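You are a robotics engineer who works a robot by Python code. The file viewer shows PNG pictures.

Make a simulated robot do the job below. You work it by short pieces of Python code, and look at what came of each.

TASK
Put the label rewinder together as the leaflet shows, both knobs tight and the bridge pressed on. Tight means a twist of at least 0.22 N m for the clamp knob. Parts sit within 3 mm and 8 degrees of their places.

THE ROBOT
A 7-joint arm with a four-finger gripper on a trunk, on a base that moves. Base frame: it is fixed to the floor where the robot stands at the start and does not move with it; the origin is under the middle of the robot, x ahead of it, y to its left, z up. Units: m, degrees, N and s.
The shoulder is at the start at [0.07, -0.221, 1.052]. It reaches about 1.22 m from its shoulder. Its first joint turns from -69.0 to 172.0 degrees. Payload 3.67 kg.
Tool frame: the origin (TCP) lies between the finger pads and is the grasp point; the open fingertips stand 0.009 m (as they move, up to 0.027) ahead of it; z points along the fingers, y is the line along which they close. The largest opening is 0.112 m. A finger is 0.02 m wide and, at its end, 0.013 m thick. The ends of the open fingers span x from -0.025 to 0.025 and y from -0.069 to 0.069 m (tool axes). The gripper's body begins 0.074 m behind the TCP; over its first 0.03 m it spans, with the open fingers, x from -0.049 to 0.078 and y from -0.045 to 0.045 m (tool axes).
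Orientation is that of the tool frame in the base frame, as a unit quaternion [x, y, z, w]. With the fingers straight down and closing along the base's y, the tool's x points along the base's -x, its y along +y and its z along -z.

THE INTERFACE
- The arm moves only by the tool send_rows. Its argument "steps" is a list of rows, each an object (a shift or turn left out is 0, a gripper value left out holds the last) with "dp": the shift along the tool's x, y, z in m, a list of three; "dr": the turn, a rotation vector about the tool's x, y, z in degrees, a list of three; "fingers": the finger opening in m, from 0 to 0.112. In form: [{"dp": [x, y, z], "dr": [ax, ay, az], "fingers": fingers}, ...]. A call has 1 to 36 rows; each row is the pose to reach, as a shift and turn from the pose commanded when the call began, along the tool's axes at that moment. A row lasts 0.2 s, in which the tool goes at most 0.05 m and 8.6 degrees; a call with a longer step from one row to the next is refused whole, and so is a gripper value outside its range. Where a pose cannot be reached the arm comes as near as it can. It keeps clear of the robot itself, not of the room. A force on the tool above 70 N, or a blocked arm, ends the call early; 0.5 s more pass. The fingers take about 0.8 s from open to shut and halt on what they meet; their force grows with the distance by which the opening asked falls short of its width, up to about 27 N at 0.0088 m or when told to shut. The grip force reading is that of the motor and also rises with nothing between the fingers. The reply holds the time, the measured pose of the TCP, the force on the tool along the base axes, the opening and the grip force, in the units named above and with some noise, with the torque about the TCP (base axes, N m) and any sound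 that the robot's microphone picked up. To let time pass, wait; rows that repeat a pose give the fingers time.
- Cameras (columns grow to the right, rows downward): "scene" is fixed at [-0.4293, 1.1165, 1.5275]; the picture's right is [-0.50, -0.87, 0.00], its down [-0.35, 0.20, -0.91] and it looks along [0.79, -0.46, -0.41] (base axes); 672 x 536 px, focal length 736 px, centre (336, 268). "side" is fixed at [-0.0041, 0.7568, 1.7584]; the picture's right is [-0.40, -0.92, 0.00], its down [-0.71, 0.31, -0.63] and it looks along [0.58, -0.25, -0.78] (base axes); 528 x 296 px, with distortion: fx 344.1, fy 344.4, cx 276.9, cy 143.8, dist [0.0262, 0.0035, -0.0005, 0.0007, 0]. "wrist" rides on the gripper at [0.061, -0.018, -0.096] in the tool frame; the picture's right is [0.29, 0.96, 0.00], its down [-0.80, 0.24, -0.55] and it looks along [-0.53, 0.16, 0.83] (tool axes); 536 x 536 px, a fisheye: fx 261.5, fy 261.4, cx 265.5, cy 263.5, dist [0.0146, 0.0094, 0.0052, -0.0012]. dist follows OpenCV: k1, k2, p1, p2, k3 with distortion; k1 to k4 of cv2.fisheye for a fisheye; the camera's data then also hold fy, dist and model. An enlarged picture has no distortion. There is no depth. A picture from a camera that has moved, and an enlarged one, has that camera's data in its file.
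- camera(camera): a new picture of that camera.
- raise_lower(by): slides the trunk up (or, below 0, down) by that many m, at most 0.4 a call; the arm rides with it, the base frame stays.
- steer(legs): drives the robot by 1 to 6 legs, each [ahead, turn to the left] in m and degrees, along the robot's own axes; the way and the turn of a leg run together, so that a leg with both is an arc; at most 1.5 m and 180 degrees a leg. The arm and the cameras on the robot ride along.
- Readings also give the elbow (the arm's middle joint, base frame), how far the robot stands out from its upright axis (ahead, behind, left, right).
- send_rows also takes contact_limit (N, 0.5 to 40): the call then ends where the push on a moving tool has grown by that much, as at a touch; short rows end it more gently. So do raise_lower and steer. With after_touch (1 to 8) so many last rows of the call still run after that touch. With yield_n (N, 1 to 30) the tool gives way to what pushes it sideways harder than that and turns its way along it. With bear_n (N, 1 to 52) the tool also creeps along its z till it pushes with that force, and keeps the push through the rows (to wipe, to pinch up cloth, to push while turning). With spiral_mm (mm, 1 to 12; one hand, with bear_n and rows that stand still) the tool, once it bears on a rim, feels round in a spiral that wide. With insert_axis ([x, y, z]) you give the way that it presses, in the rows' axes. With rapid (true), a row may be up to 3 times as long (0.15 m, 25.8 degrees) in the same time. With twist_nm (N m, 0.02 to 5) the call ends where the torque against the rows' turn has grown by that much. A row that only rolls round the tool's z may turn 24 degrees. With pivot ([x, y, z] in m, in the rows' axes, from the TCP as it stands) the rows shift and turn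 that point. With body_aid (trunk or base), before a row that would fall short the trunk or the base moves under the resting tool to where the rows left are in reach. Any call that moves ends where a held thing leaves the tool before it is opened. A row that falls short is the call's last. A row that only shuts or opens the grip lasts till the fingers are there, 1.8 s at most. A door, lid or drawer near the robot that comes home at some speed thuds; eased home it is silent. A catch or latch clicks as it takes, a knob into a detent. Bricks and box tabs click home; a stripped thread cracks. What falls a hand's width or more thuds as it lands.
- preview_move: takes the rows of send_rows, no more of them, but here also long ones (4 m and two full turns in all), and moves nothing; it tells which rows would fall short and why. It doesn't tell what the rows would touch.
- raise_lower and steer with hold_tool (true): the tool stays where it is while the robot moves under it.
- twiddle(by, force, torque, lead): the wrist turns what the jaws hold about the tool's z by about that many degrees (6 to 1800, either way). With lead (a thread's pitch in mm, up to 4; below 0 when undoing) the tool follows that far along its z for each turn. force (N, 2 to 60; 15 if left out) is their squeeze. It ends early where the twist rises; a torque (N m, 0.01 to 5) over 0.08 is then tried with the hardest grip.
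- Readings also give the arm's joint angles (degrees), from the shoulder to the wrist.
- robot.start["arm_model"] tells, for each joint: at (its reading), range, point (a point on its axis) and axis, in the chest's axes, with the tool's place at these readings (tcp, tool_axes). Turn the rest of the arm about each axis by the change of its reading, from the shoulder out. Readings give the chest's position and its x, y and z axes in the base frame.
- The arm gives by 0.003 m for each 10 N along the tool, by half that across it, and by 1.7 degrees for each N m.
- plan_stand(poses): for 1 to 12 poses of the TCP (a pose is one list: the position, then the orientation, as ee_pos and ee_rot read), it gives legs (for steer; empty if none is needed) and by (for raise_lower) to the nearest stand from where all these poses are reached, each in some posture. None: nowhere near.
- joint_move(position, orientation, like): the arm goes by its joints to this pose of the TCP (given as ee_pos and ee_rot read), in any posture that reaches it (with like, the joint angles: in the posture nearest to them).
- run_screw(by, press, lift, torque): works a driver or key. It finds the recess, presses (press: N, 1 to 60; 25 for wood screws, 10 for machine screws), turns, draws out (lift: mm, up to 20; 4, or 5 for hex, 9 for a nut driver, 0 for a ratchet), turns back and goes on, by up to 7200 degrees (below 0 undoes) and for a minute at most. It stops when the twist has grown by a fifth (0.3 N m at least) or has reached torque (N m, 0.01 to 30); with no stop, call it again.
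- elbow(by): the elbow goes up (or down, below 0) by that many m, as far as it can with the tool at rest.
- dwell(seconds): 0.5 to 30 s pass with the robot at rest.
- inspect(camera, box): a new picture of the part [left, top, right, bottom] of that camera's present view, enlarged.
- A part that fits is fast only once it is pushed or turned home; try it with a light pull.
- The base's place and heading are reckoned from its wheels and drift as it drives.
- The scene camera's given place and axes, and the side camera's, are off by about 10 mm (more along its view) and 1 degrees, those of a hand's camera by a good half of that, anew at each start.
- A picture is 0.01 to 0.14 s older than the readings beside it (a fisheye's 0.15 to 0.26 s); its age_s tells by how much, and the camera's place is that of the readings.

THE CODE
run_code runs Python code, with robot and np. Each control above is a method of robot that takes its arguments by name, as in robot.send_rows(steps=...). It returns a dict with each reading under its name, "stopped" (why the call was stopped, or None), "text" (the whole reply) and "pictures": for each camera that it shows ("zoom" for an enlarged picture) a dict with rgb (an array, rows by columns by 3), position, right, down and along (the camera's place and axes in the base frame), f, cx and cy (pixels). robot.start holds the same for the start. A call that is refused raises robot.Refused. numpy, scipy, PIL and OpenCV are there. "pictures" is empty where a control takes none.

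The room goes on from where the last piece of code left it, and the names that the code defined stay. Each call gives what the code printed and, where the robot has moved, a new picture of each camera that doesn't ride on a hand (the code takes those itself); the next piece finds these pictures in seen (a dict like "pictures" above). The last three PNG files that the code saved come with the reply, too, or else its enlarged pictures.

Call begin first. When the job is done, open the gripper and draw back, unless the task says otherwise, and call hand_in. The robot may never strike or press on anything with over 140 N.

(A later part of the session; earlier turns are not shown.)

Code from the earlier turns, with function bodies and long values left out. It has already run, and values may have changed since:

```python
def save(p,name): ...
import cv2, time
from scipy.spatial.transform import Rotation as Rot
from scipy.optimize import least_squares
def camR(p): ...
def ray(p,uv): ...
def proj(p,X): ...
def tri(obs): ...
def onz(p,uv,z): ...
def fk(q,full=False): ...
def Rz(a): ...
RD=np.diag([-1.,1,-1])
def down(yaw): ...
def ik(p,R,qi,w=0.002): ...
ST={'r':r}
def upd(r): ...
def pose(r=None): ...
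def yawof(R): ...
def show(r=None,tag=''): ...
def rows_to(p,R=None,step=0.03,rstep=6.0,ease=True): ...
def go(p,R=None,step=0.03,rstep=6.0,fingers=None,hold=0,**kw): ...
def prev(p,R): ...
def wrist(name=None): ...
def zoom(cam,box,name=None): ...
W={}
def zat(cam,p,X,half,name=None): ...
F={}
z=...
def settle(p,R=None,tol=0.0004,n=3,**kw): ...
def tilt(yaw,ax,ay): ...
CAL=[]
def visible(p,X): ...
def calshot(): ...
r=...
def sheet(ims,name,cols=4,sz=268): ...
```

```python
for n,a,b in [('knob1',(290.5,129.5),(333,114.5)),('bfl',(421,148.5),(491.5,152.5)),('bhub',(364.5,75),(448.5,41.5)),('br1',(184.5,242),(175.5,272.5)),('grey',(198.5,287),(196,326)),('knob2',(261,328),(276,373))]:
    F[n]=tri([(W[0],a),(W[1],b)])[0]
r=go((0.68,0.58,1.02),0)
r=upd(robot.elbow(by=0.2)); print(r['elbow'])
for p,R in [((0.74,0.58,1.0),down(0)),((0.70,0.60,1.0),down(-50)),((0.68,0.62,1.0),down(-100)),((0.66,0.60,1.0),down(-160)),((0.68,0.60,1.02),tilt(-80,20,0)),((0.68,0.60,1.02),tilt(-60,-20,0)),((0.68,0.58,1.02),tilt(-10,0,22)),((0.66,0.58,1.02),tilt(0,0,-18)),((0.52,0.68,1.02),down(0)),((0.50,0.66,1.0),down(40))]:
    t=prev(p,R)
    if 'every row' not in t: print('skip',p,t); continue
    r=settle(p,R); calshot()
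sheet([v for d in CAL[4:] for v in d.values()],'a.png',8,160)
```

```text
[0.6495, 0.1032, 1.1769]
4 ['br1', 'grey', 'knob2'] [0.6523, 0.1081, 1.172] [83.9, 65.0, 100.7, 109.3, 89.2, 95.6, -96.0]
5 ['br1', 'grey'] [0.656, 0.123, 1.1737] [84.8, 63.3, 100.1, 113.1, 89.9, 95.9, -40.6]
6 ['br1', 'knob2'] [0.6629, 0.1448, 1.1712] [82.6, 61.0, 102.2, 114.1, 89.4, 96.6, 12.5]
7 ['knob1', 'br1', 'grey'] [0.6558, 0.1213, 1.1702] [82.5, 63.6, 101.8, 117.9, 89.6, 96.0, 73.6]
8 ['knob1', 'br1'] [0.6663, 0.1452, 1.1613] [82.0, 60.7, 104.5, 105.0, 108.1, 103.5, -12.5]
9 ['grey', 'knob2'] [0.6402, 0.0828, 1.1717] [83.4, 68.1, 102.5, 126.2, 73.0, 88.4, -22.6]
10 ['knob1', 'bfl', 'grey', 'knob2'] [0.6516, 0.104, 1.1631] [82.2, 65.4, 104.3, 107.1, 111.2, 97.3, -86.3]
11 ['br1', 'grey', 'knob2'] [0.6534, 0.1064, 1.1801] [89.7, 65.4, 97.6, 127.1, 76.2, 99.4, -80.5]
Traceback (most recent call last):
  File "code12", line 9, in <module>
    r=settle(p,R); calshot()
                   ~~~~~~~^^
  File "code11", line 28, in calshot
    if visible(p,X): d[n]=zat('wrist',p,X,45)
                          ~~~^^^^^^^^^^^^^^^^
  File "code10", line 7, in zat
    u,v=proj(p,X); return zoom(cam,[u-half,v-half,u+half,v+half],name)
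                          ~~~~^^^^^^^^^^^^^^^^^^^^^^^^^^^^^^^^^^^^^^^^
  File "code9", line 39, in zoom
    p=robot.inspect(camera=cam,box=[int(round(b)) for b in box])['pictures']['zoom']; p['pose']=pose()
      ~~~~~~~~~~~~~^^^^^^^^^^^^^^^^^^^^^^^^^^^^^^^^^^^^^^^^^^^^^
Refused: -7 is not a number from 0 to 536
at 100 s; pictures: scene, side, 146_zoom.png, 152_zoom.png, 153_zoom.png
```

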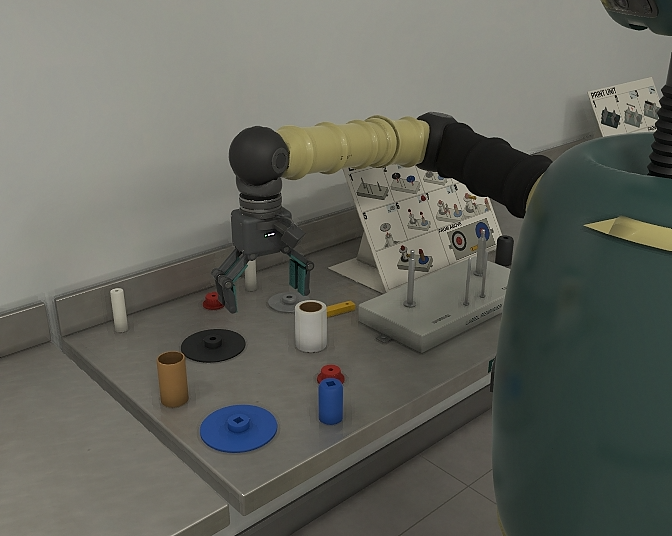

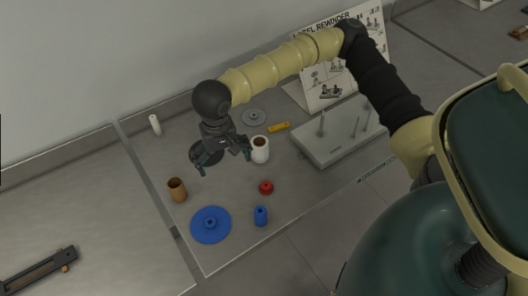

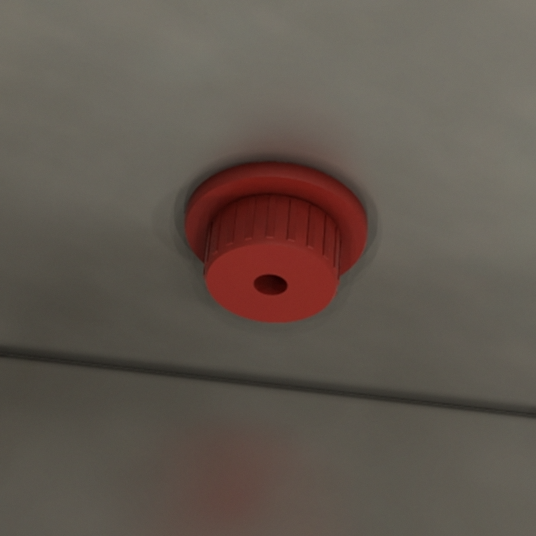

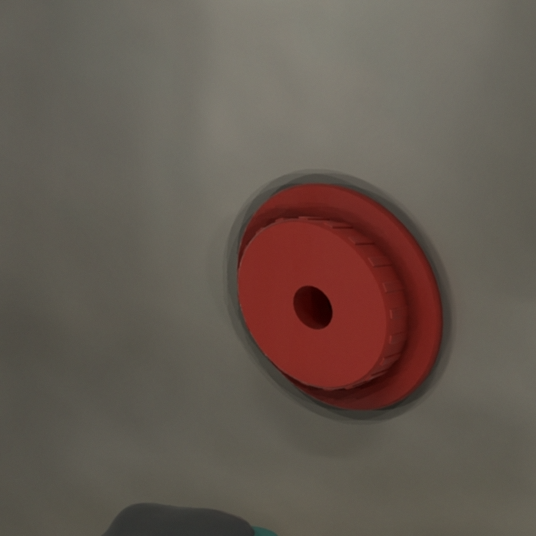

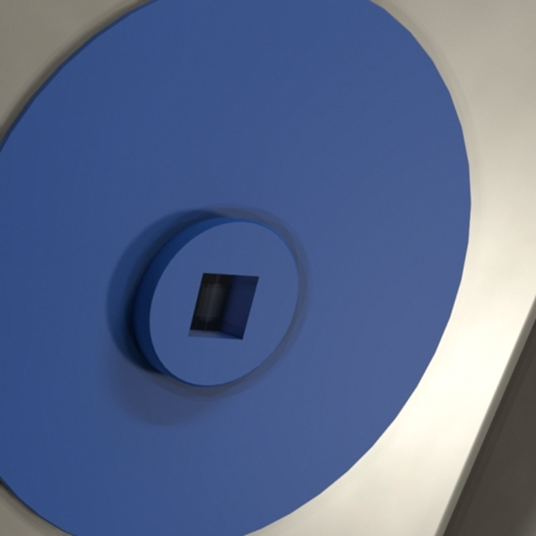

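```python
def zat(cam,p,X,half,name=None):
    u,v=proj(p,X); H,Wd=p['rgb'].shape[:2]
    u=np.clip(u,half,Wd-half); v=np.clip(v,half,H-half)
    return zoom(cam,[u-half,v-half,u+half,v+half],name)
def hole(z,uv,rad=70,chan=0):
    im=cv2.GaussianBlur(z['rgb'][:,:,chan].astype(np.float32),(0,0),1.0)
    best=None
    for th in np.arange(20,180,4):
        n,lab,st,cen=cv2.connectedComponentsWithStats((im<th).astype(np.uint8))
        for i in range(1,n):
            if 120<st[i,4]<5000 and np.hypot(*(cen[i]-uv))<rad:
                m=(lab==i).astype(np.uint8); c=max(cv2.findContours(m,cv2.RETR_EXTERNAL,cv2.CHAIN_APPROX_NONE)[0],key=len)
                if len(c)<10: continue
                e=cv2.fitEllipse(c); em=np.zeros_like(m); cv2.ellipse(em,e,1,-1)
                iou=(em&m).sum()/max(1,(em|m).sum())
                gx=cv2.Sobel(im,cv2.CV_32F,1,0); gy=cv2.Sobel(im,cv2.CV_32F,0,1); g=np.hypot(gx,gy)[c[:,0,1],c[:,0,0]]
                sc=np.percentile(g,20)*(iou>0.88)
                if sc>0 and (best is None or sc>best[0]): best=(sc,e)
    return best
OBS=[]; ims=[]
for i,d in enumerate(CAL):
    for n in ['knob1','knob2','grey','br1']:
        if n in d:
            b=hole(d[n],proj(d[n],F[n]),110)
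            im=d[n]['rgb'].copy()
            if b: cv2.ellipse(im,b[1],(0,255,0),2); OBS.append((i,n,d[n],np.array(b[1][0])))
            cv2.putText(im,'%d %s'%(i,n),(10,40),0,1.3,(255,255,0),2); ims.append(im)
sheet(ims,'a.png',8,170)
print(len(OBS),len(ims))
```

```text
29 29
at 100 s; pictures: a.png
```

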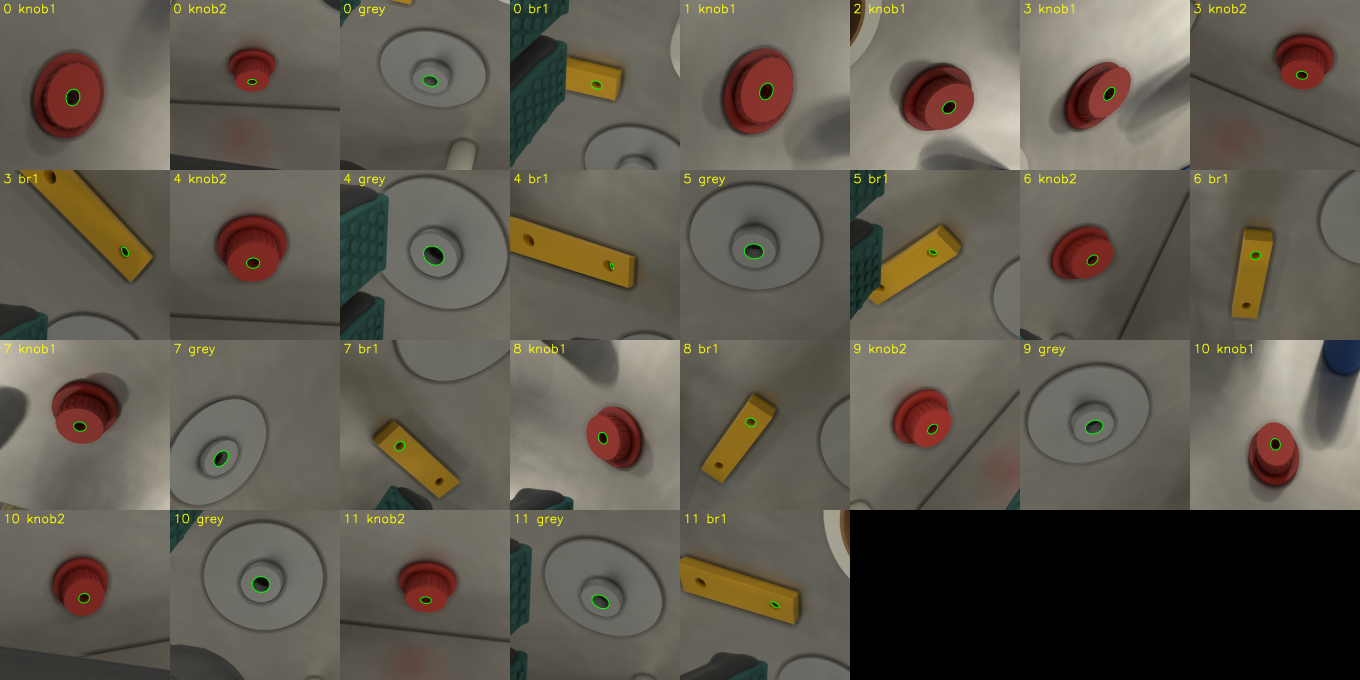

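```python
def fix(p,c=None):
    c=HE if c is None else c
    q=dict(p); R=camR(p)
    q['position']=np.array(p['position'])+R@c[:3]
    R2=R@Rot.from_rotvec(c[3:6]).as_matrix()
    q['right'],q['down'],q['along']=R2.T
    return q
names=['knob1','knob2','grey','br1']
ob=[o for o in OBS if not (o[1]=='br1' and o[0] in (4,5,11))]
def res(x):
    out=[]
    for i,n,z,uv in ob:
        q=fix(z,x[:6]); X=x[6+3*names.index(n):][:3]
        d=ray(q,uv); v=X-q['position']
        out.append((v-d*(v@d))*1000)
    return np.concatenate(out)
x0=np.r_[np.zeros(6),np.concatenate([F[n] for n in names])]
s=least_squares(res,x0,loss='soft_l1',f_scale=0.5,x_scale=1e-3)
HE=s.x[:6]; print('HE mm',HE[:3]*1000,'deg',np.degrees(HE[3:]))
J=s.jac; cov=np.linalg.inv(J.T@J)*np.mean(s.fun**2)*1.5; print('sd',np.sqrt(np.diag(cov))[:6]*1000)
for k,n in enumerate(names): F[n]=s.x[6+3*k:9+3*k]; print(n,F[n])
for o,e in zip(ob,s.fun.reshape(-1,3)): print(o[0],o[1],e.round(2))
```

```text
HE mm [ 1.1926 -3.4443  1.9927] deg [ 0.5065  0.3716 -0.0124]
sd [1.3381 1.3892 1.0481 3.6552 4.0937 2.7822]
knob1 [0.5009 0.5712 0.8575]
knob2 [0.8672 0.638  0.8575]
grey [0.7988 0.4993 0.8498]
br1 [0.7125 0.4628 0.8494]
0 knob1 [-0.19  0.35  0.07]
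0 knob2 [0.08 0.03 0.14]
0 grey [ 0.08 -0.08  0.1 ]
0 br1 [-0.25  0.25 -0.27]
1 knob1 [ 0.04 -0.58 -0.04]
2 knob1 [-0.25 -0.76  0.07]
3 knob1 [ 1.03  0.4  -0.52]
3 knob2 [ 0.83 -0.45  0.47]
3 br1 [ 1.36 -0.23  0.36]
4 knob2 [0.07 0.06 0.08]
4 grey [ 0.23 -0.46  0.24]
5 grey [ 0.24 -0.84  0.63]
6 knob2 [ 0.66 -0.14  0.57]
6 br1 [ 0.62 -0.58  0.63]
7 knob1 [-0.07 -0.14  0.1 ]
7 grey [ 0.29  0.33 -0.09]
7 br1 [-0.57  0.27 -0.19]
8 knob1 [ 0.31 -0.01 -0.22]
8 br1 [-0.37  0.13 -0.14]
9 knob2 [-0.8  -0.72 -0.88]
9 grey [-0.63 -0.16 -0.39]
10 knob1 [-0.52  0.59  0.29]
10 knob2 [-0.71  0.61 -0.4 ]
10 grey [-0.46  0.44 -0.35]
11 knob2 [-0.24  0.56 -0.12]
11 grey [ 0.03  0.51 -0.1 ]
at 100 s; pictures: none, as the robot has not moved
```

```python
r=upd(robot.elbow(by=0.15)); print(r['text'])
```

```text
time: 101.8
ee_pos: [0.5197, 0.6792, 1.0206]
ee_rot: [0.0, 1.0, -0.003, 0.003]
ft_force: [0.4, -0.3, -0.1]
wrist_torque: [0.02, -0.02, 0.0]
gripper_width: 0.112
finger_force: 0.0
joint angles: [116.9, 49.0, 68.5, 125.4, 103.9, 80.1, -68.3]
elbow: [0.6638, 0.2258, 1.3164]
trunk travel left (down, up): [-0.614, 0.226]
robot x, y, heading: [-0.0281, 0.4246, 39.8]
stands out: [0.652, 0.28, 0.3, 0.681]
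chest position: [-0.0287, 0.4219, 1.1646]
chest axes: [[0.7678, 0.6407, -0.0003], [-0.6407, 0.7678, 0.0007], [0.0007, -0.0004, 1.0]]
at 102 s; pictures: scene, side
```

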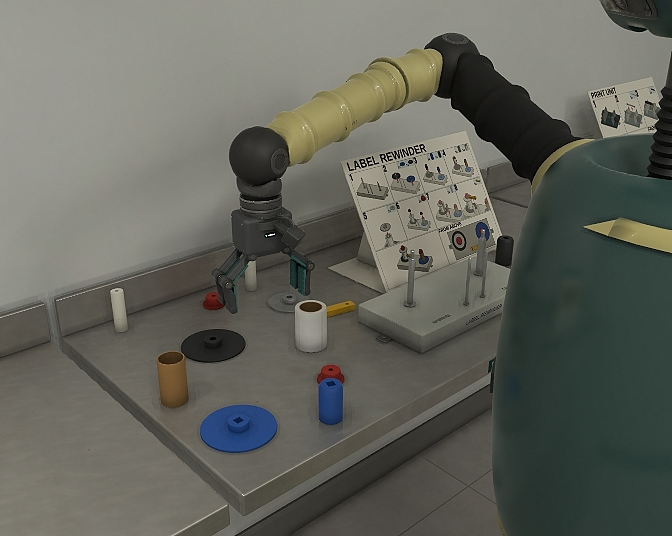

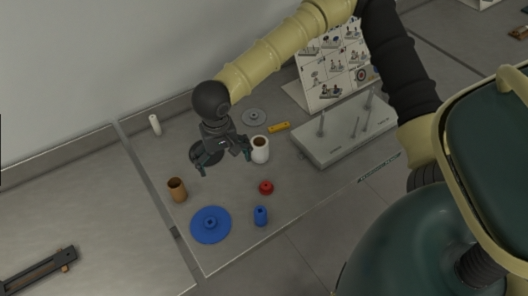

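```python
def el(): print('   elbow',ST['r']['elbow'],ST['r']['joint angles'])
def wv(name=None):
    return fix(wrist(name))
def wz(p,X,half=45,name=None): return fix(zat('wrist',p,X,half,name))
r=go((0.55,0.55,1.10),0); 
r=settle((0.55,0.24,1.08),0); show(); el()
upd(robot.dwell(seconds=0.5))
V={}
V[0]=wv('a.png')
V['0u']=wz(V[0],(0.60,0.33,0.95),75,'b.png')
V['0t']=wz(V[0],(0.64,0.11,0.95),75,'c.png')
```

```text
t 109.9 p [0.5505 0.2391 1.0801] yaw -0.5 zax [-0.006  0.004] F [-0.8, 0.9, 0.4] T [0.0, 0.02, 0.0] w 0.112 gf 0.0 stop None
   elbow [0.3913, -0.165, 1.1071] [118.4, 110.2, 88.6, 140.5, 104.4, 113.3, -106.3]
at 110 s; pictures: scene, side, a.png, b.png, c.png
```

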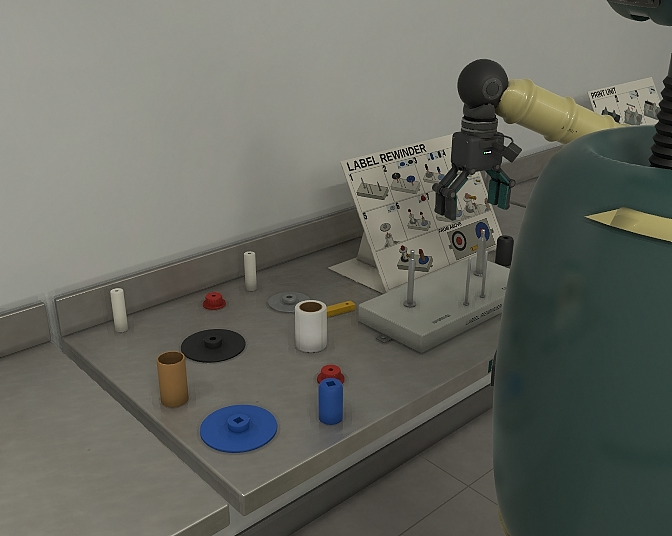

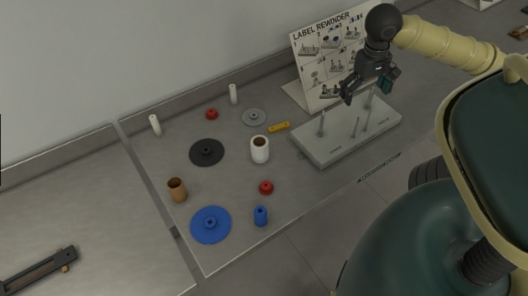

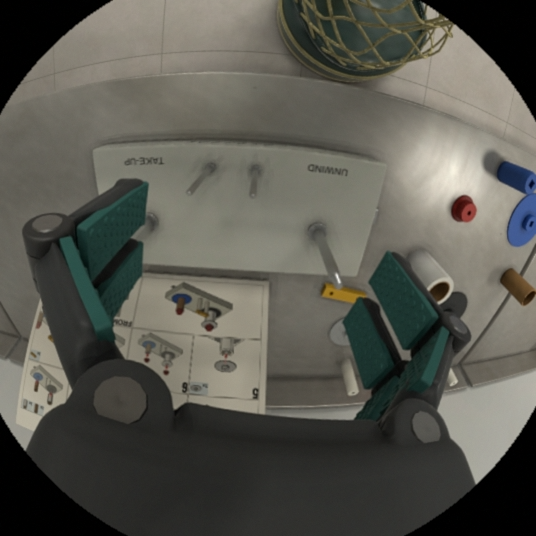

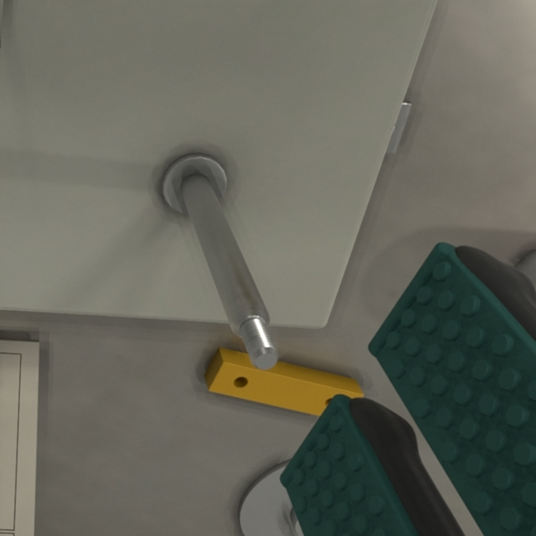

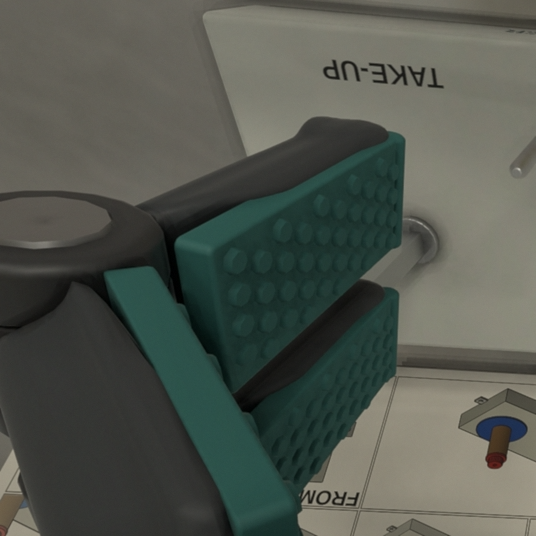

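```python
r=upd(robot.raise_lower(by=0.08)); 
r=upd(robot.steer(legs=[[-0.05,0]])); show(); el()
r=settle((0.57,0.27,1.08),0); show(); el()
r=upd(robot.elbow(by=0.08)); el()
r=settle((0.57,0.29,1.06),0); show(); el()
upd(robot.dwell(seconds=0.5))
V[1]=wv('a.png')
V['1u']=wz(V[1],(0.60,0.335,0.95),60,'b.png')
V['1p']=wz(V[1],(0.55,0.21,0.93),60,'c.png')
```

```text
t 113.4 p [0.5108 0.2091 1.1602] yaw -0.6 zax [-0.006  0.002] F [0.2, 0.7, -0.1] T [0.0, 0.03, -0.03] w 0.112 gf 0.0 stop None
   elbow [0.3499, -0.2054, 1.1853] [117.4, 109.8, 90.1, 140.3, 105.1, 113.3, -106.1]
 t 117.7 p [0.5694 0.2699 1.0796] yaw 0.1 zax [0.002 0.   ] F [-0.1, -0.5, 0.6] T [0.01, -0.03, -0.02] w 0.112 gf 0.0 stop None
   elbow [0.4075, -0.1774, 1.2192] [107.9, 102.0, 82.4, 136.1, 94.4, 99.5, -105.9]
   elbow [0.4004, -0.177, 1.2614] [98.2, 102.3, 87.1, 136.4, 92.3, 94.8, -106.3]
 t 123.7 p [0.5689 0.2898 1.0617] yaw 0.0 zax [ 0.004 -0.004] F [0.9, 0.2, 1.3] T [0.02, 0.01, -0.02] w 0.112 gf 0.0 stop None
   elbow [0.4189, -0.1654, 1.2626] [97.3, 99.8, 84.9, 136.5, 90.4, 92.5, -103.6]
at 124 s; pictures: scene, side, a.png, b.png, c.png
```

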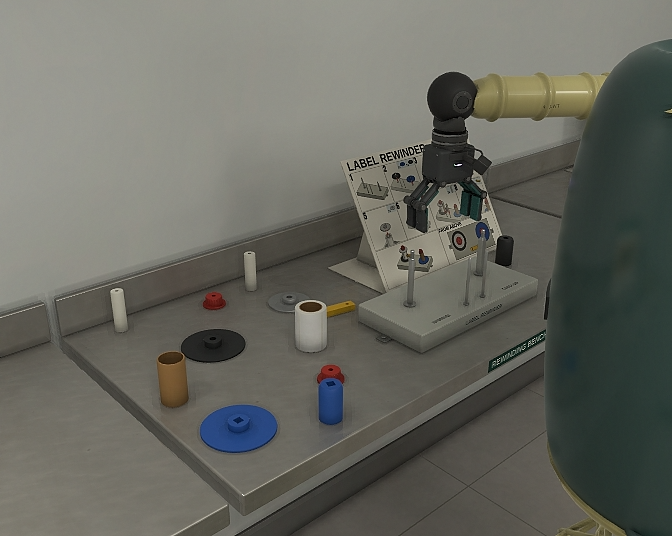

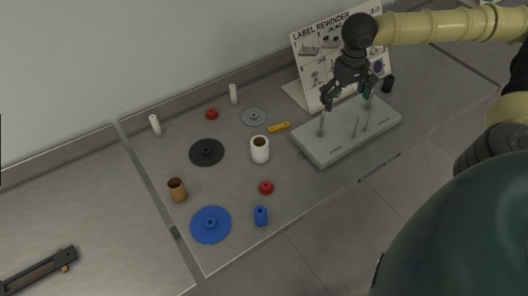

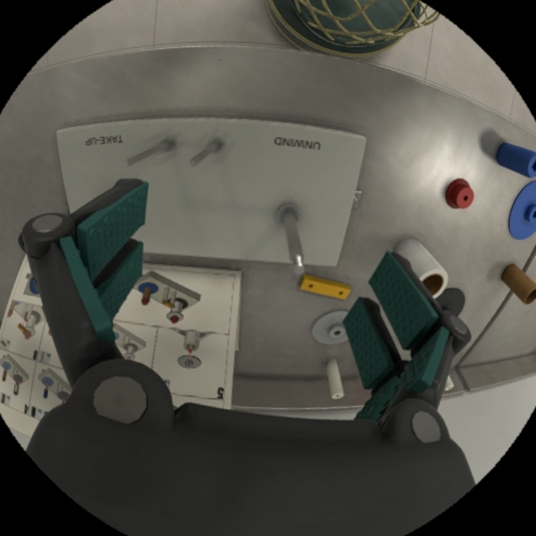

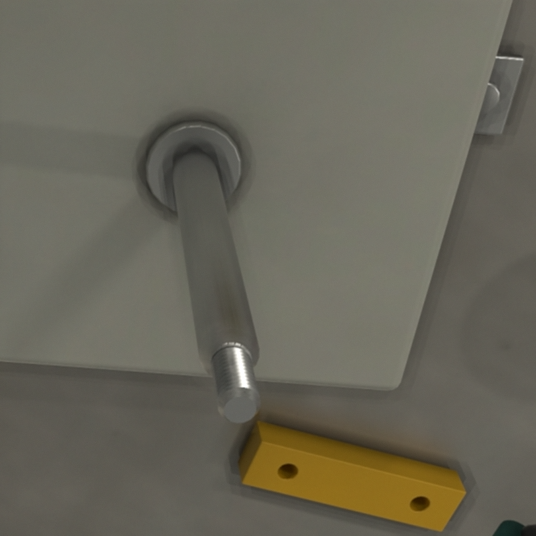

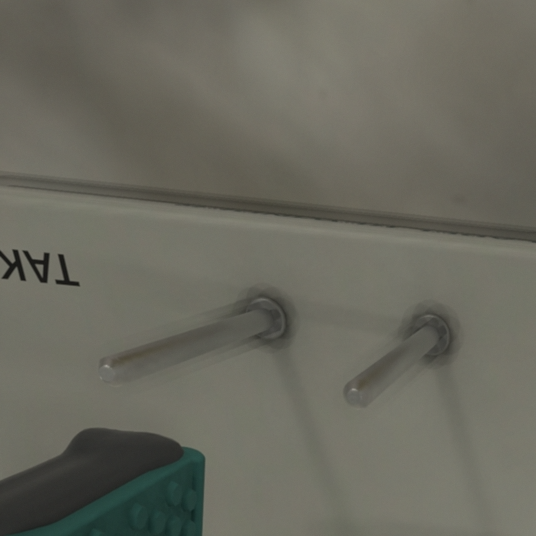

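```python
show()
for i in range(3):
    r=upd(robot.send_rows(steps=[{}]*2)); show(tag='still')
for d in [(0.002,0,0),(0.001,0,0),(-0.001,0,0),(-0.001,0,0),(0,0.001,0),(0,-0.001,0),(0,0,0.001),(0,0,0.001),(0,0,-0.001),(0,0,-0.001)]:
    p0,R0=pose()
    r=upd(robot.send_rows(steps=[{'dp':list(d)}]*3)); p1,R1=pose()
    print(d,(R0.T@(p1-p0)*1000).round(1),p1,np.degrees(Rot.from_matrix(R1@RD).as_rotvec()).round(2),r['time'],r['joint angles'])
```

```text
t 124.2 p [0.5689 0.2899 1.0616] yaw 0.0 zax [ 0.004 -0.004] F [-0.2, 0.2, 0.0] T [0.01, 0.03, 0.0] w 0.112 gf 0.0 stop None
still t 124.7 p [0.5689 0.2898 1.0616] yaw 0.0 zax [ 0.004 -0.004] F [0.5, -0.7, 0.4] T [-0.01, 0.0, -0.04] w 0.112 gf 0.2 stop None
still t 125.2 p [0.5689 0.2898 1.0616] yaw 0.0 zax [ 0.004 -0.004] F [0.4, 0.6, 0.1] T [0.0, 0.0, -0.01] w 0.112 gf 0.0 stop None
still t 125.7 p [0.5689 0.2898 1.0616] yaw 0.0 zax [ 0.004 -0.004] F [0.1, -0.6, 0.2] T [-0.02, 0.0, 0.03] w 0.112 gf 0.1 stop None
(0.002, 0, 0) [ 1.1 -1.5  2. ] [0.5678 0.2883 1.0596] [-0.23 -0.23  0.  ] 126.4 [97.3, 99.9, 84.8, 136.7, 90.4, 92.5, -103.5]
(0.001, 0, 0) [ 2.3  2.7 -0.2] [0.5655 0.291  1.0598] [-0.23 -0.23  0.  ] 127.1 [97.3, 99.9, 84.8, 136.9, 90.3, 92.4, -103.4]
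(-0.001, 0, 0) [-1.7 -1.4  0.4] [0.5672 0.2896 1.0594] [-0.23 -0.23  0.  ] 127.8 [97.2, 99.8, 84.7, 136.7, 90.3, 92.4, -103.4]
(-0.001, 0, 0) [ 0.7 -0.3 -1.2] [0.5665 0.2893 1.0606] [-0.23 -0.23  0.  ] 128.5 [97.3, 99.9, 84.8, 136.7, 90.4, 92.4, -103.5]
(0, 0.001, 0) [-0.6  0.2  1.6] [0.5671 0.2895 1.059 ] [-0.23 -0.23  0.  ] 129.2 [97.3, 99.7, 84.7, 136.6, 90.3, 92.4, -103.4]
(0, -0.001, 0) [-0.3 -2.2 -1.5] [0.5674 0.2873 1.0605] [-0.23 -0.23  0.  ] 129.9 [97.3, 99.9, 84.7, 136.6, 90.4, 92.5, -103.6]
(0, 0, 0.001) [0.2 0.1 0.5] [0.5672 0.2874 1.06  ] [-0.23 -0.23  0.  ] 130.6 [97.3, 99.9, 84.7, 136.7, 90.3, 92.4, -103.6]
(0, 0, 0.001) [-0.4  1.3  2.3] [0.5676 0.2887 1.0577] [-0.23 -0.23  0.  ] 131.3 [97.2, 100.0, 84.6, 136.7, 90.2, 92.3, -103.6]
(0, 0, -0.001) [-0.1 -0.1  0. ] [0.5677 0.2886 1.0577] [-0.23 -0.23  0.  ] 132.0 [97.3, 100.0, 84.6, 136.7, 90.2, 92.3, -103.7]
(0, 0, -0.001) [ 0.9  0.4 -3. ] [0.5668 0.289  1.0607] [-0.23 -0.23  0.  ] 132.7 [97.4, 99.9, 84.7, 136.6, 90.4, 92.5, -103.5]
at 133 s; pictures: scene, side
```

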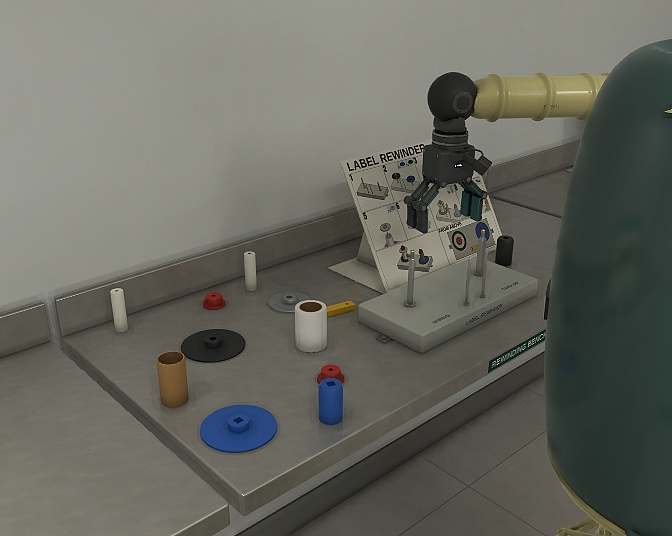

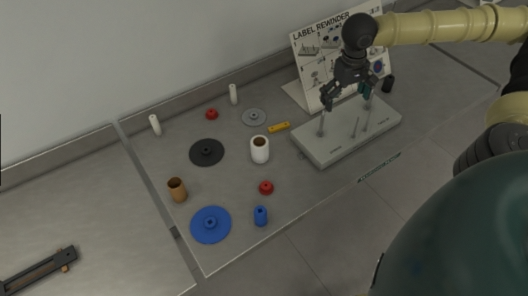

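```python
def trial(rows,**kw):
    p0,R0=pose()
    r=upd(robot.send_rows(steps=rows,**kw)); p1,R1=pose()
    print(np.array(rows[-1].get('dp',[0,0,0]))*1000,len(rows),kw,'->',(R0.T@(p1-p0)*1000).round(1),p1,np.degrees(Rot.from_matrix(R1@RD).as_rotvec()).round(2),r['time'],r['stopped'])
for d in [(0.0002,0,0),(-0.0002,0,0),(0.0004,0,0),(-0.0004,0,0),(0,0.0008,0),(0,-0.0008,0)]:
    trial([{'dp':list(d)}]*3)
for d in [(0.002,0,0),(-0.002,0,0),(0,0,0.005),(0,0,-0.005)]:
    trial([{'dp':list(d)}]*2,contact_limit=10)
for s_ in (1,-1,1,-1):
    trial([{'dp':[0,0,s_*0.0004*(i+1)]} for i in range(10)]+[{'dp':[0,0,s_*0.004]}]*2)
```

```text
[0.2 0.  0. ] 3 {} -> [0. 0. 0.] [0.5668 0.289  1.0607] [-0.23 -0.23  0.  ] 133.4 None
[-0.2  0.   0. ] 3 {} -> [ 0.  -0.1  0. ] [0.5668 0.2889 1.0607] [-0.23 -0.23  0.  ] 134.1 None
[0.4 0.  0. ] 3 {} -> [-0.   0.1 -0. ] [0.5668 0.289  1.0607] [-0.23 -0.23  0.  ] 134.8 None
[-0.4  0.   0. ] 3 {} -> [-0.9  0.7 -0.5] [0.5677 0.2897 1.0612] [-0.23 -0.23  0.  ] 135.5 None
[0.  0.8 0. ] 3 {} -> [0.6 1.  1.8] [0.5671 0.2907 1.0594] [-0.23 -0.23  0.  ] 136.2 None
[ 0.  -0.8  0. ] 3 {} -> [-0.5 -1.1  0. ] [0.5676 0.2896 1.0594] [-0.23 -0.23  0.  ] 136.9 None
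[2. 0. 0.] 2 {'contact_limit': 10} -> [ 2.8 -0.  -2. ] [0.5648 0.2896 1.0614] [-0.23 -0.23  0.  ] 137.5 None
[-2.  0.  0.] 2 {'contact_limit': 10} -> [-1.3 -0.4  1.1] [0.5661 0.2892 1.0603] [-0.23 -0.23  0.  ] 138.1 None
[0. 0. 5.] 2 {'contact_limit': 10} -> [-1.1 -0.9  4.9] [0.5672 0.2883 1.0554] [-0.23 -0.23  0.  ] 138.7 None
[ 0.  0. -5.] 2 {'contact_limit': 10} -> [ 0.8  1.2 -5.7] [0.5664 0.2895 1.0611] [-0.23 -0.23  0.  ] 139.5 None
[0. 0. 4.] 12 {} -> [-1.6 -0.2  3.9] [0.568  0.2893 1.0572] [-0.23 -0.23  0.  ] 142.0 None
[ 0.  0. -4.] 12 {} -> [ 0.8 -0.7 -3.6] [0.5672 0.2886 1.0608] [-0.23 -0.23  0.  ] 144.5 None
[0. 0. 4.] 12 {} -> [ 0.7 -0.3  5.2] [0.5665 0.2883 1.0556] [-0.23 -0.23  0.  ] 147.0 None
[ 0.  0. -4.] 12 {} -> [-0.6  0.6 -4.7] [0.5671 0.2889 1.0603] [-0.23 -0.23  0.  ] 149.5 None
at 150 s; pictures: scene, side
```

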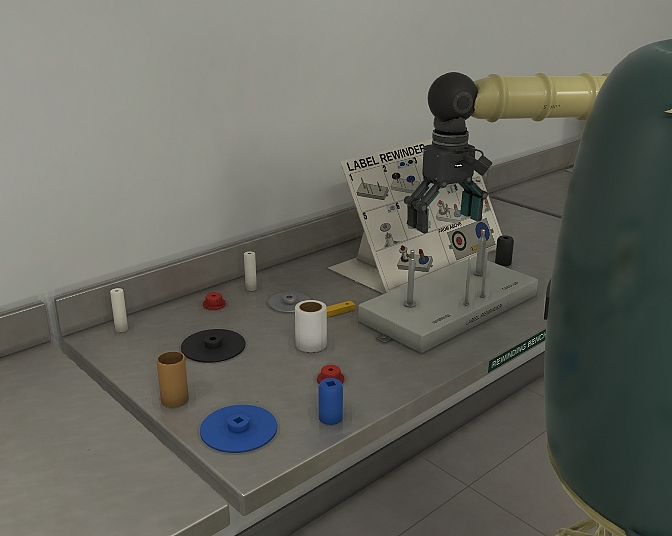

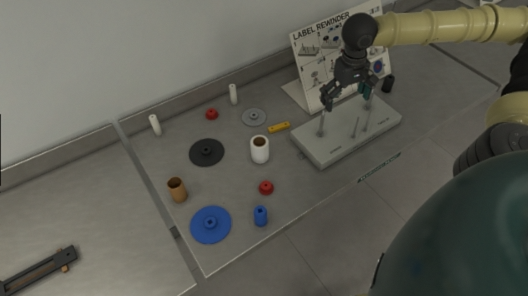

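```python
CM={}
def resync(var=0.7**2):
    CM['p'],CM['R']=pose(); CM['v']=var; CM['vr']=0.25**2
resync()
def send(rows,**kw):
    r=upd(robot.send_rows(steps=rows,**kw))
    special=any(k in kw for k in ('bear_n','yield_n','pivot'))
    if r['stopped'] or special: resync(); return r
    dp=np.array(rows[-1].get('dp',[0,0,0]),float); dr=np.array(rows[-1].get('dr',[0,0,0]),float)
    CM['p']=CM['p']+CM['R']@dp; CM['R']=CM['R']@Rot.from_rotvec(np.radians(dr)).as_matrix()
    p,R=pose()
    if np.linalg.norm(p-CM['p'])>0.005: resync(); return r
    if max(np.linalg.norm(x.get('dp',[0,0,0])) for x in rows)>0.0006:
        CM['v']+=(np.linalg.norm(dp)*3)**2+0.01
        k=CM['v']/(CM['v']+0.45); CM['p']=CM['p']+k*(p-CM['p']); CM['v']*=1-k
    if max(np.linalg.norm(x.get('dr',[0,0,0])) for x in rows)>0.3:
        CM['vr']+=0.003; k=CM['vr']/(CM['vr']+0.06)
        CM['R']=CM['R']@Rot.from_rotvec(k*Rot.from_matrix(CM['R'].T@R).as_rotvec()).as_matrix(); CM['vr']*=1-k
    return r
def rows_to(p,R=None,step=0.03,rstep=6.0,ease=True):
    p0,R0=CM['p'],CM['R']; R=R0 if R is None else R
    dp=R0.T@(np.array(p,float)-p0); dr=np.degrees(Rot.from_matrix(R0.T@R).as_rotvec())
    n=int(max(1,np.ceil(np.linalg.norm(dp)/step),np.ceil(np.linalg.norm(dr)/rstep)))
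    if ease and n>=3:
        w=np.r_[0.35,0.7,np.ones(n-1),0.7,0.35]; s=np.cumsum(w)/w.sum()
    else: s=np.arange(1,n+1)/n
    return [dict(dp=(dp*a).tolist(),dr=(dr*a).tolist()) for a in s]
def go(p,R=None,step=0.03,rstep=6.0,fingers=None,hold=0,**kw):
    if R is not None and np.isscalar(R): R=down(R)
    while True:
        rows=rows_to(p,R,step,rstep,ease='contact_limit' not in kw)
        last=len(rows)<=36
        rows+= [dict(rows[-1]) for _ in range(hold)]
        if fingers is not None:
            for x in rows: x['fingers']=fingers
        r=send(rows[:36],**kw)
        if r['stopped']: print('STOP',r['stopped'])
        if last or r['stopped']: return r
def settle(p,R=None,tol=0.0005,tolz=0.001,rtol=0.25,n=8,**kw):
    p=np.array(p,float)
    if R is not None and np.isscalar(R): R=down(R)
    r=go(p,R,hold=1,**kw)
    if r['stopped']: return r
    if R is not None:
        for i in range(n):
            e=np.degrees(Rot.from_matrix(pose()[1].T@R).as_rotvec())
            if np.hypot(e[0],e[1])<rtol and abs(e[2])<2*rtol: break
            rw=rows_to(p,R,ease=False)[-1]; a=dict(rw); a['dr']=(np.array(rw['dr'])+[0,0,1.0]).tolist()
            r=send([a,rw,rw])
    for i in range(n):
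        e=pose()[0]-p
        if np.hypot(e[0],e[1])<tol and abs(e[2])<tolz: break
        rw=rows_to(p,None,ease=False)[-1]; a=dict(rw); a['dp']=(np.array(rw['dp'])+[0,0,-0.0012]).tolist()
        r=send([a,rw,rw])
    return r
def still(t=0.5): return upd(robot.dwell(seconds=t))
U0=np.array([0.60,0.335,0.995]); 
VU=[V['1u']]
for p,yw in [((0.60,0.335,1.05),0),((0.665,0.355,1.05),0),((0.61,0.33,1.05),-60),((0.60,0.33,1.05),50)]:
    go(p,yw,hold=1); still(); w=wv(); VU.append(wz(w,(0.60,0.335,0.96),55)); show(); el()
sheet(VU[1:],'a.png',2,536)
```

```text
t 150.9 p [0.5983 0.3344 1.0496] yaw 0.0 zax [-0.006  0.002] F [-0.6, 0.0, 0.3] T [0.0, 0.0, 0.02] w 0.112 gf 0.0 stop None
   elbow [0.4697, -0.1298, 1.2704] [97.7, 92.9, 82.3, 131.8, 90.0, 90.2, -101.4]
 t 153.0 p [0.6659 0.3557 1.0505] yaw 0.0 zax [-0.006  0.002] F [-0.4, 0.5, -0.2] T [0.0, -0.03, -0.01] w 0.112 gf 0.1 stop None
   elbow [0.5039, -0.0989, 1.2736] [98.4, 87.7, 81.2, 122.6, 90.4, 89.5, -105.5]
 t 156.7 p [0.6095 0.3316 1.0502] yaw -60.0 zax [0. 0.] F [0.3, 0.1, -1.1] T [0.01, 0.01, -0.03] w 0.112 gf 0.1 stop None
   elbow [0.4677, -0.127, 1.2692] [100.9, 92.8, 79.4, 130.5, 89.8, 90.6, -42.7]
 t 162.0 p [0.6005 0.3305 1.0504] yaw 50.1 zax [-0.0017  0.0036] F [-0.7, -1.1, 0.5] T [0.01, 0.01, 0.0] w 0.112 gf 0.1 stop None
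   elbow [0.464, -0.132, 1.2672] [104.3, 93.5, 76.0, 131.8, 89.7, 90.6, -151.9]
at 162 s; pictures: scene, side, a.png
```

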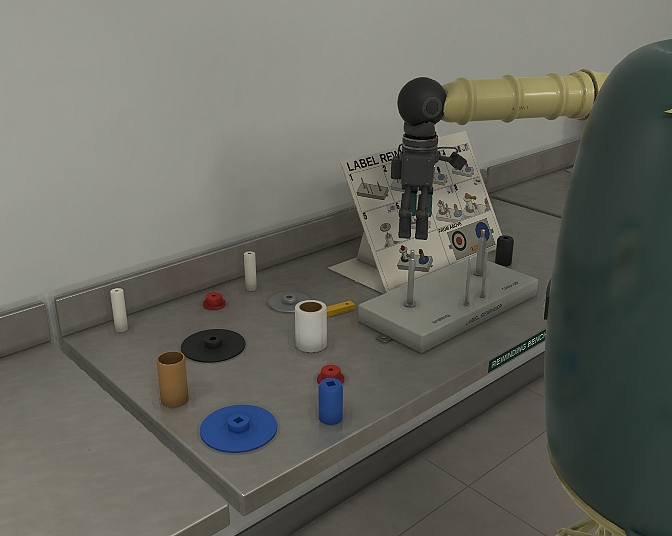

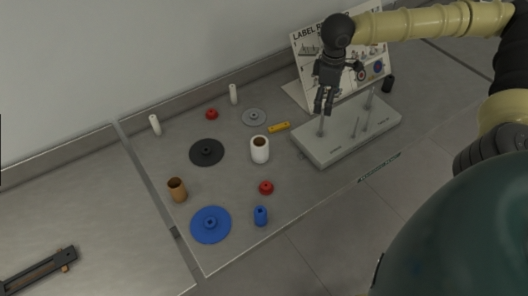

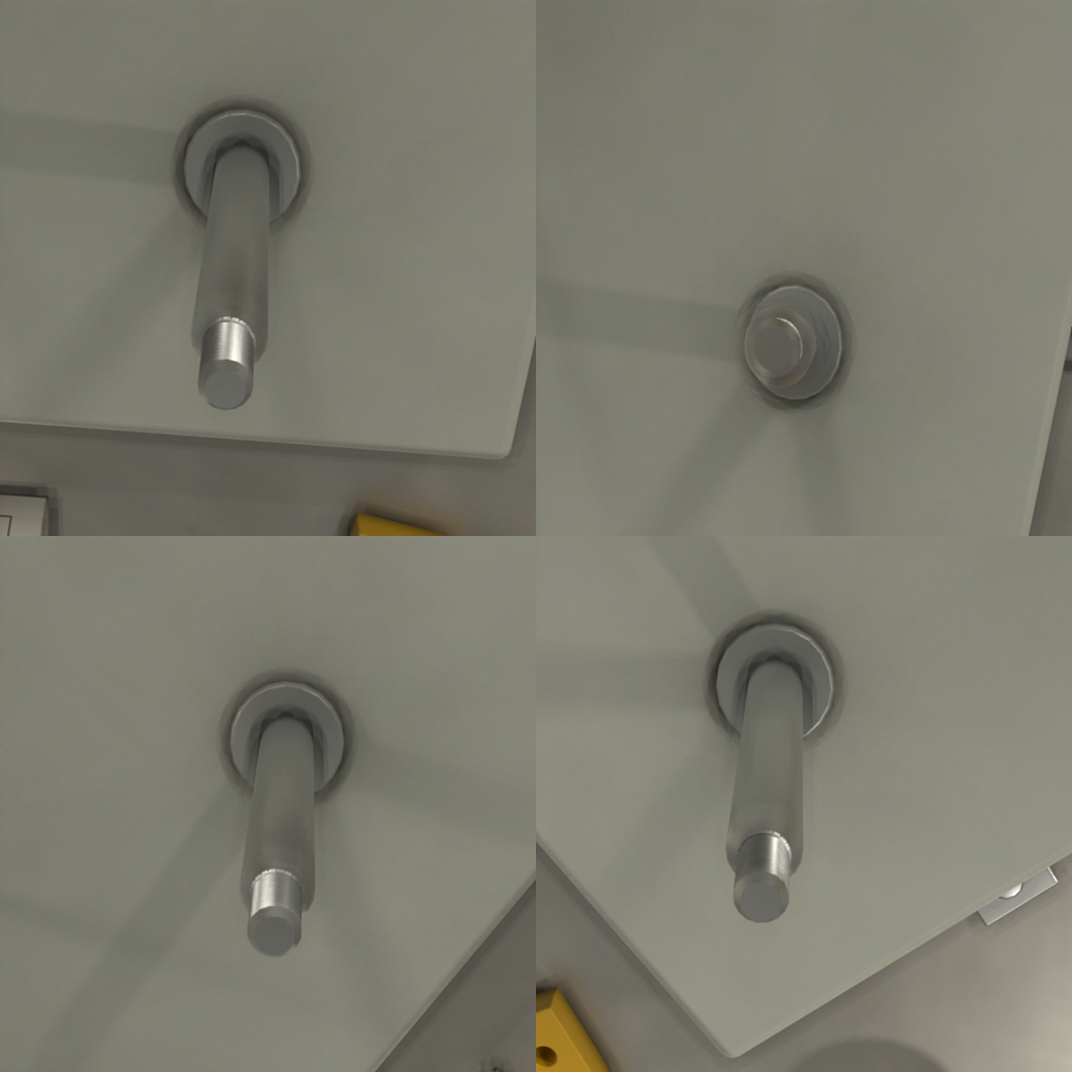

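```python
tips=[(239,410),(225,387),(774-536,346),(274,933-536),(761-536,902-536)]
cols=[(194,168),(242,169),(793-536,342),(287,739-536),(775-536,683-536)]
print(tri(list(zip(VU,tips)))); print(tri(list(zip(VU,cols))))
U0=tri(list(zip(VU,tips)))[0]
go((0.60,0.33,1.07),0)
VT=[]
for p,yw in [((0.63,0.115,1.05),0),((0.70,0.135,1.05),0),((0.64,0.11,1.05),-60),((0.635,0.11,1.05),35)]:
    go(p,yw,hold=1); still(); w=wv(); VT.append(wz(w,(0.638,0.115,0.95),55)); show(); el()
sheet(VT,'a.png',2,536)
```

```text
(array([0.606 , 0.3311, 0.9911]), [0.0022, 0.0014, 0.0006, 0.0008, 0.0012])
(array([0.6058, 0.3309, 0.8771]), [0.002, 0.0011, 0.0002, 0.001, 0.0008])
 t 168.2 p [0.6296 0.1151 1.0499] yaw 0.1 zax [-0.     0.004] F [-0.2, 0.0, -0.2] T [0.0, 0.04, 0.0] w 0.112 gf 0.1 stop None
   elbow [0.2943, -0.2272, 1.2156] [105.2, 115.9, 79.9, 125.6, 86.8, 96.7, -130.2]
 t 171.0 p [0.6989 0.1384 1.0522] yaw 0.1 zax [-0.     0.004] F [-0.6, 0.9, 0.0] T [0.0, 0.01, -0.01] w 0.112 gf 0.1 stop None
   elbow [0.3605, -0.1997, 1.231] [106.1, 108.0, 78.4, 117.9, 87.1, 95.5, -130.1]
 t 175.1 p [0.6415 0.1089 1.0491] yaw -59.7 zax [0.0013 0.0062] F [-0.2, -1.1, -0.2] T [0.02, -0.01, 0.0] w 0.112 gf 0.1 stop None
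   elbow [0.2969, -0.223, 1.2135] [106.5, 115.6, 79.1, 124.0, 86.4, 97.2, -71.7]
 t 179.7 p [0.635  0.1092 1.0502] yaw 34.7 zax [-0.0006  0.0019] F [0.2, -0.2, 0.4] T [-0.01, 0.0, -0.02] w 0.112 gf 0.2 stop None
   elbow [0.2926, -0.227, 1.2208] [104.8, 115.9, 80.4, 124.7, 86.9, 96.6, -165.9]
at 180 s; pictures: scene, side, a.png
```

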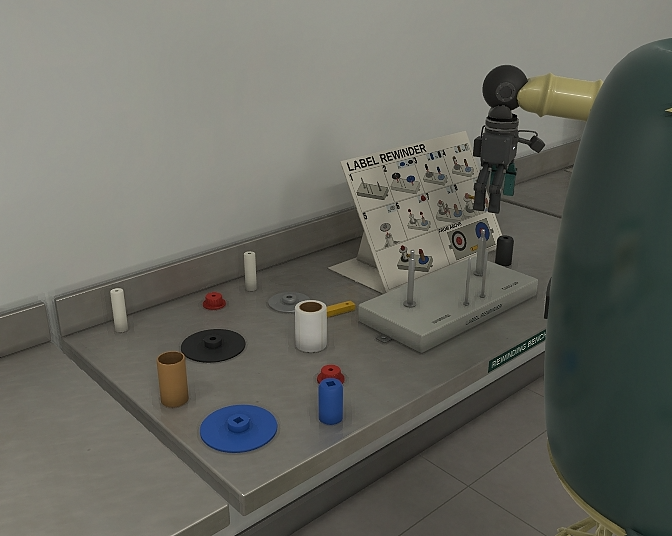

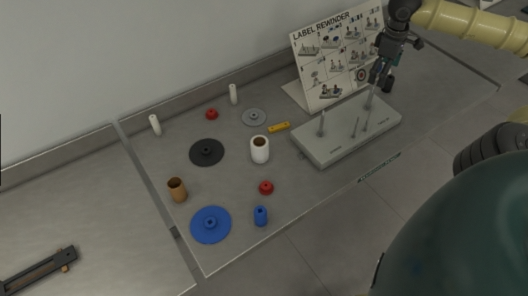

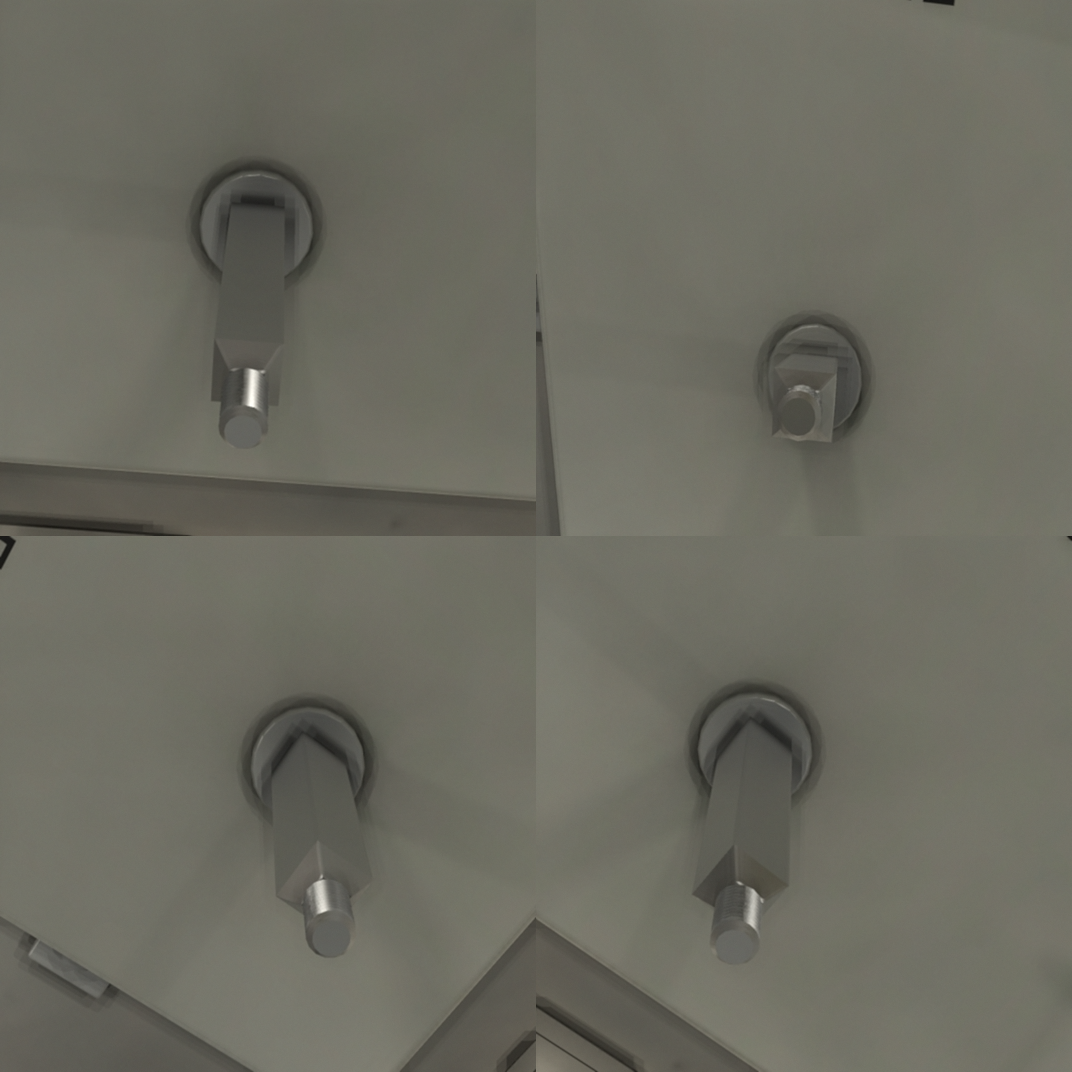

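```python
tipsT=[(243,431),(798-536,417),(330,937-536),(734-536,946-536)]
colsT=[(257,229),(815-536,381),(308,764-536),(754-536,750-536)]
print(tri(list(zip(VT,tipsT)))); print(tri(list(zip(VT,colsT))))
T0=tri(list(zip(VT,tipsT)))[0]
for v,t,c in zip(VT,tipsT,colsT): print(onz(v,t,T0[2]),onz(v,c,0.877))
for v,t,c in zip(VU,tips,cols): print(onz(v,t,U0[2]),onz(v,c,0.877))
# square corners
c0=[(217,340),(284,344),(278,406),(211,401)]
c1=[(780-536,354),(838-536,358),(831-536,443),(773-536,436)]
c2=[(319,842-536),(372,880-536),None,(276,894-536)]
c3=[(735-536,846-536),(789-536,884-536),None,(693-536,892-536)]
print(tri([(VT[0],c0[0]),(VT[1],c1[0])]),tri([(VT[0],c0[1]),(VT[1],c1[1])]))
for v,c in zip(VT,[c0,c1,c2,c3]):
    P=[onz(v,u,0.955) for u in c if u]; 
    print([ (round(np.degrees(np.arctan2(*(P[i]-P[i-1])[[1,0]]))%90,1), round(np.linalg.norm(P[i]-P[i-1])*1000,1)) for i in range(len(P))])
print(np.degrees(np.arctan2(*(U0-T0)[[1,0]])), np.linalg.norm((U0-T0)[:2]))
```

```text
(array([0.6531, 0.1163, 0.9757]), [0.0011, 0.0016, 0.0013, 0.0006])
(array([0.6532, 0.1165, 0.8749]), [0.0013, 0.0016, 0.0014, 0.0005])
[0.6532 0.1151 0.9757] [0.6531 0.1152 0.877 ]
[0.6536 0.1177 0.9757] [0.6534 0.1181 0.877 ]
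[0.6519 0.1157 0.9757] [0.6513 0.1164 0.877 ]
[0.6536 0.1167 0.9757] [0.6532 0.1162 0.877 ]
[0.6079 0.3297 0.9911] [0.6076 0.3299 0.877 ]
[0.6048 0.3302 0.9911] [0.6048 0.3303 0.877 ]
[0.6062 0.3316 0.9911] [0.6058 0.3312 0.877 ]
[0.6054 0.3317 0.9911] [0.6052 0.3317 0.877 ]
[0.6059 0.3323 0.9911] [0.6057 0.3317 0.877 ]
(array([0.6466, 0.1099, 0.958 ]), [0.0016, 0.0016]) (array([0.644 , 0.1207, 0.9583]), [0.0015, 0.0015])
[(np.float64(9.5), np.float64(11.6)), (np.float64(13.0), np.float64(11.4)), (np.float64(11.4), np.float64(11.8)), (np.float64(11.9), np.float64(11.8))]
[(np.float64(8.7), np.float64(14.2)), (np.float64(13.5), np.float64(11.1)), (np.float64(11.0), np.float64(14.8)), (np.float64(10.7), np.float64(11.7))]
[(np.float64(9.0), np.float64(11.5)), (np.float64(11.7), np.float64(11.3)), (np.float64(55.8), np.float64(16.5))]
[(np.float64(9.4), np.float64(11.2)), (np.float64(14.2), np.float64(11.3)), (np.float64(56.5), np.float64(16.6))]
102.35295114371694 0.21987150523862226
at 180 s; pictures: none, as the robot has not moved
```

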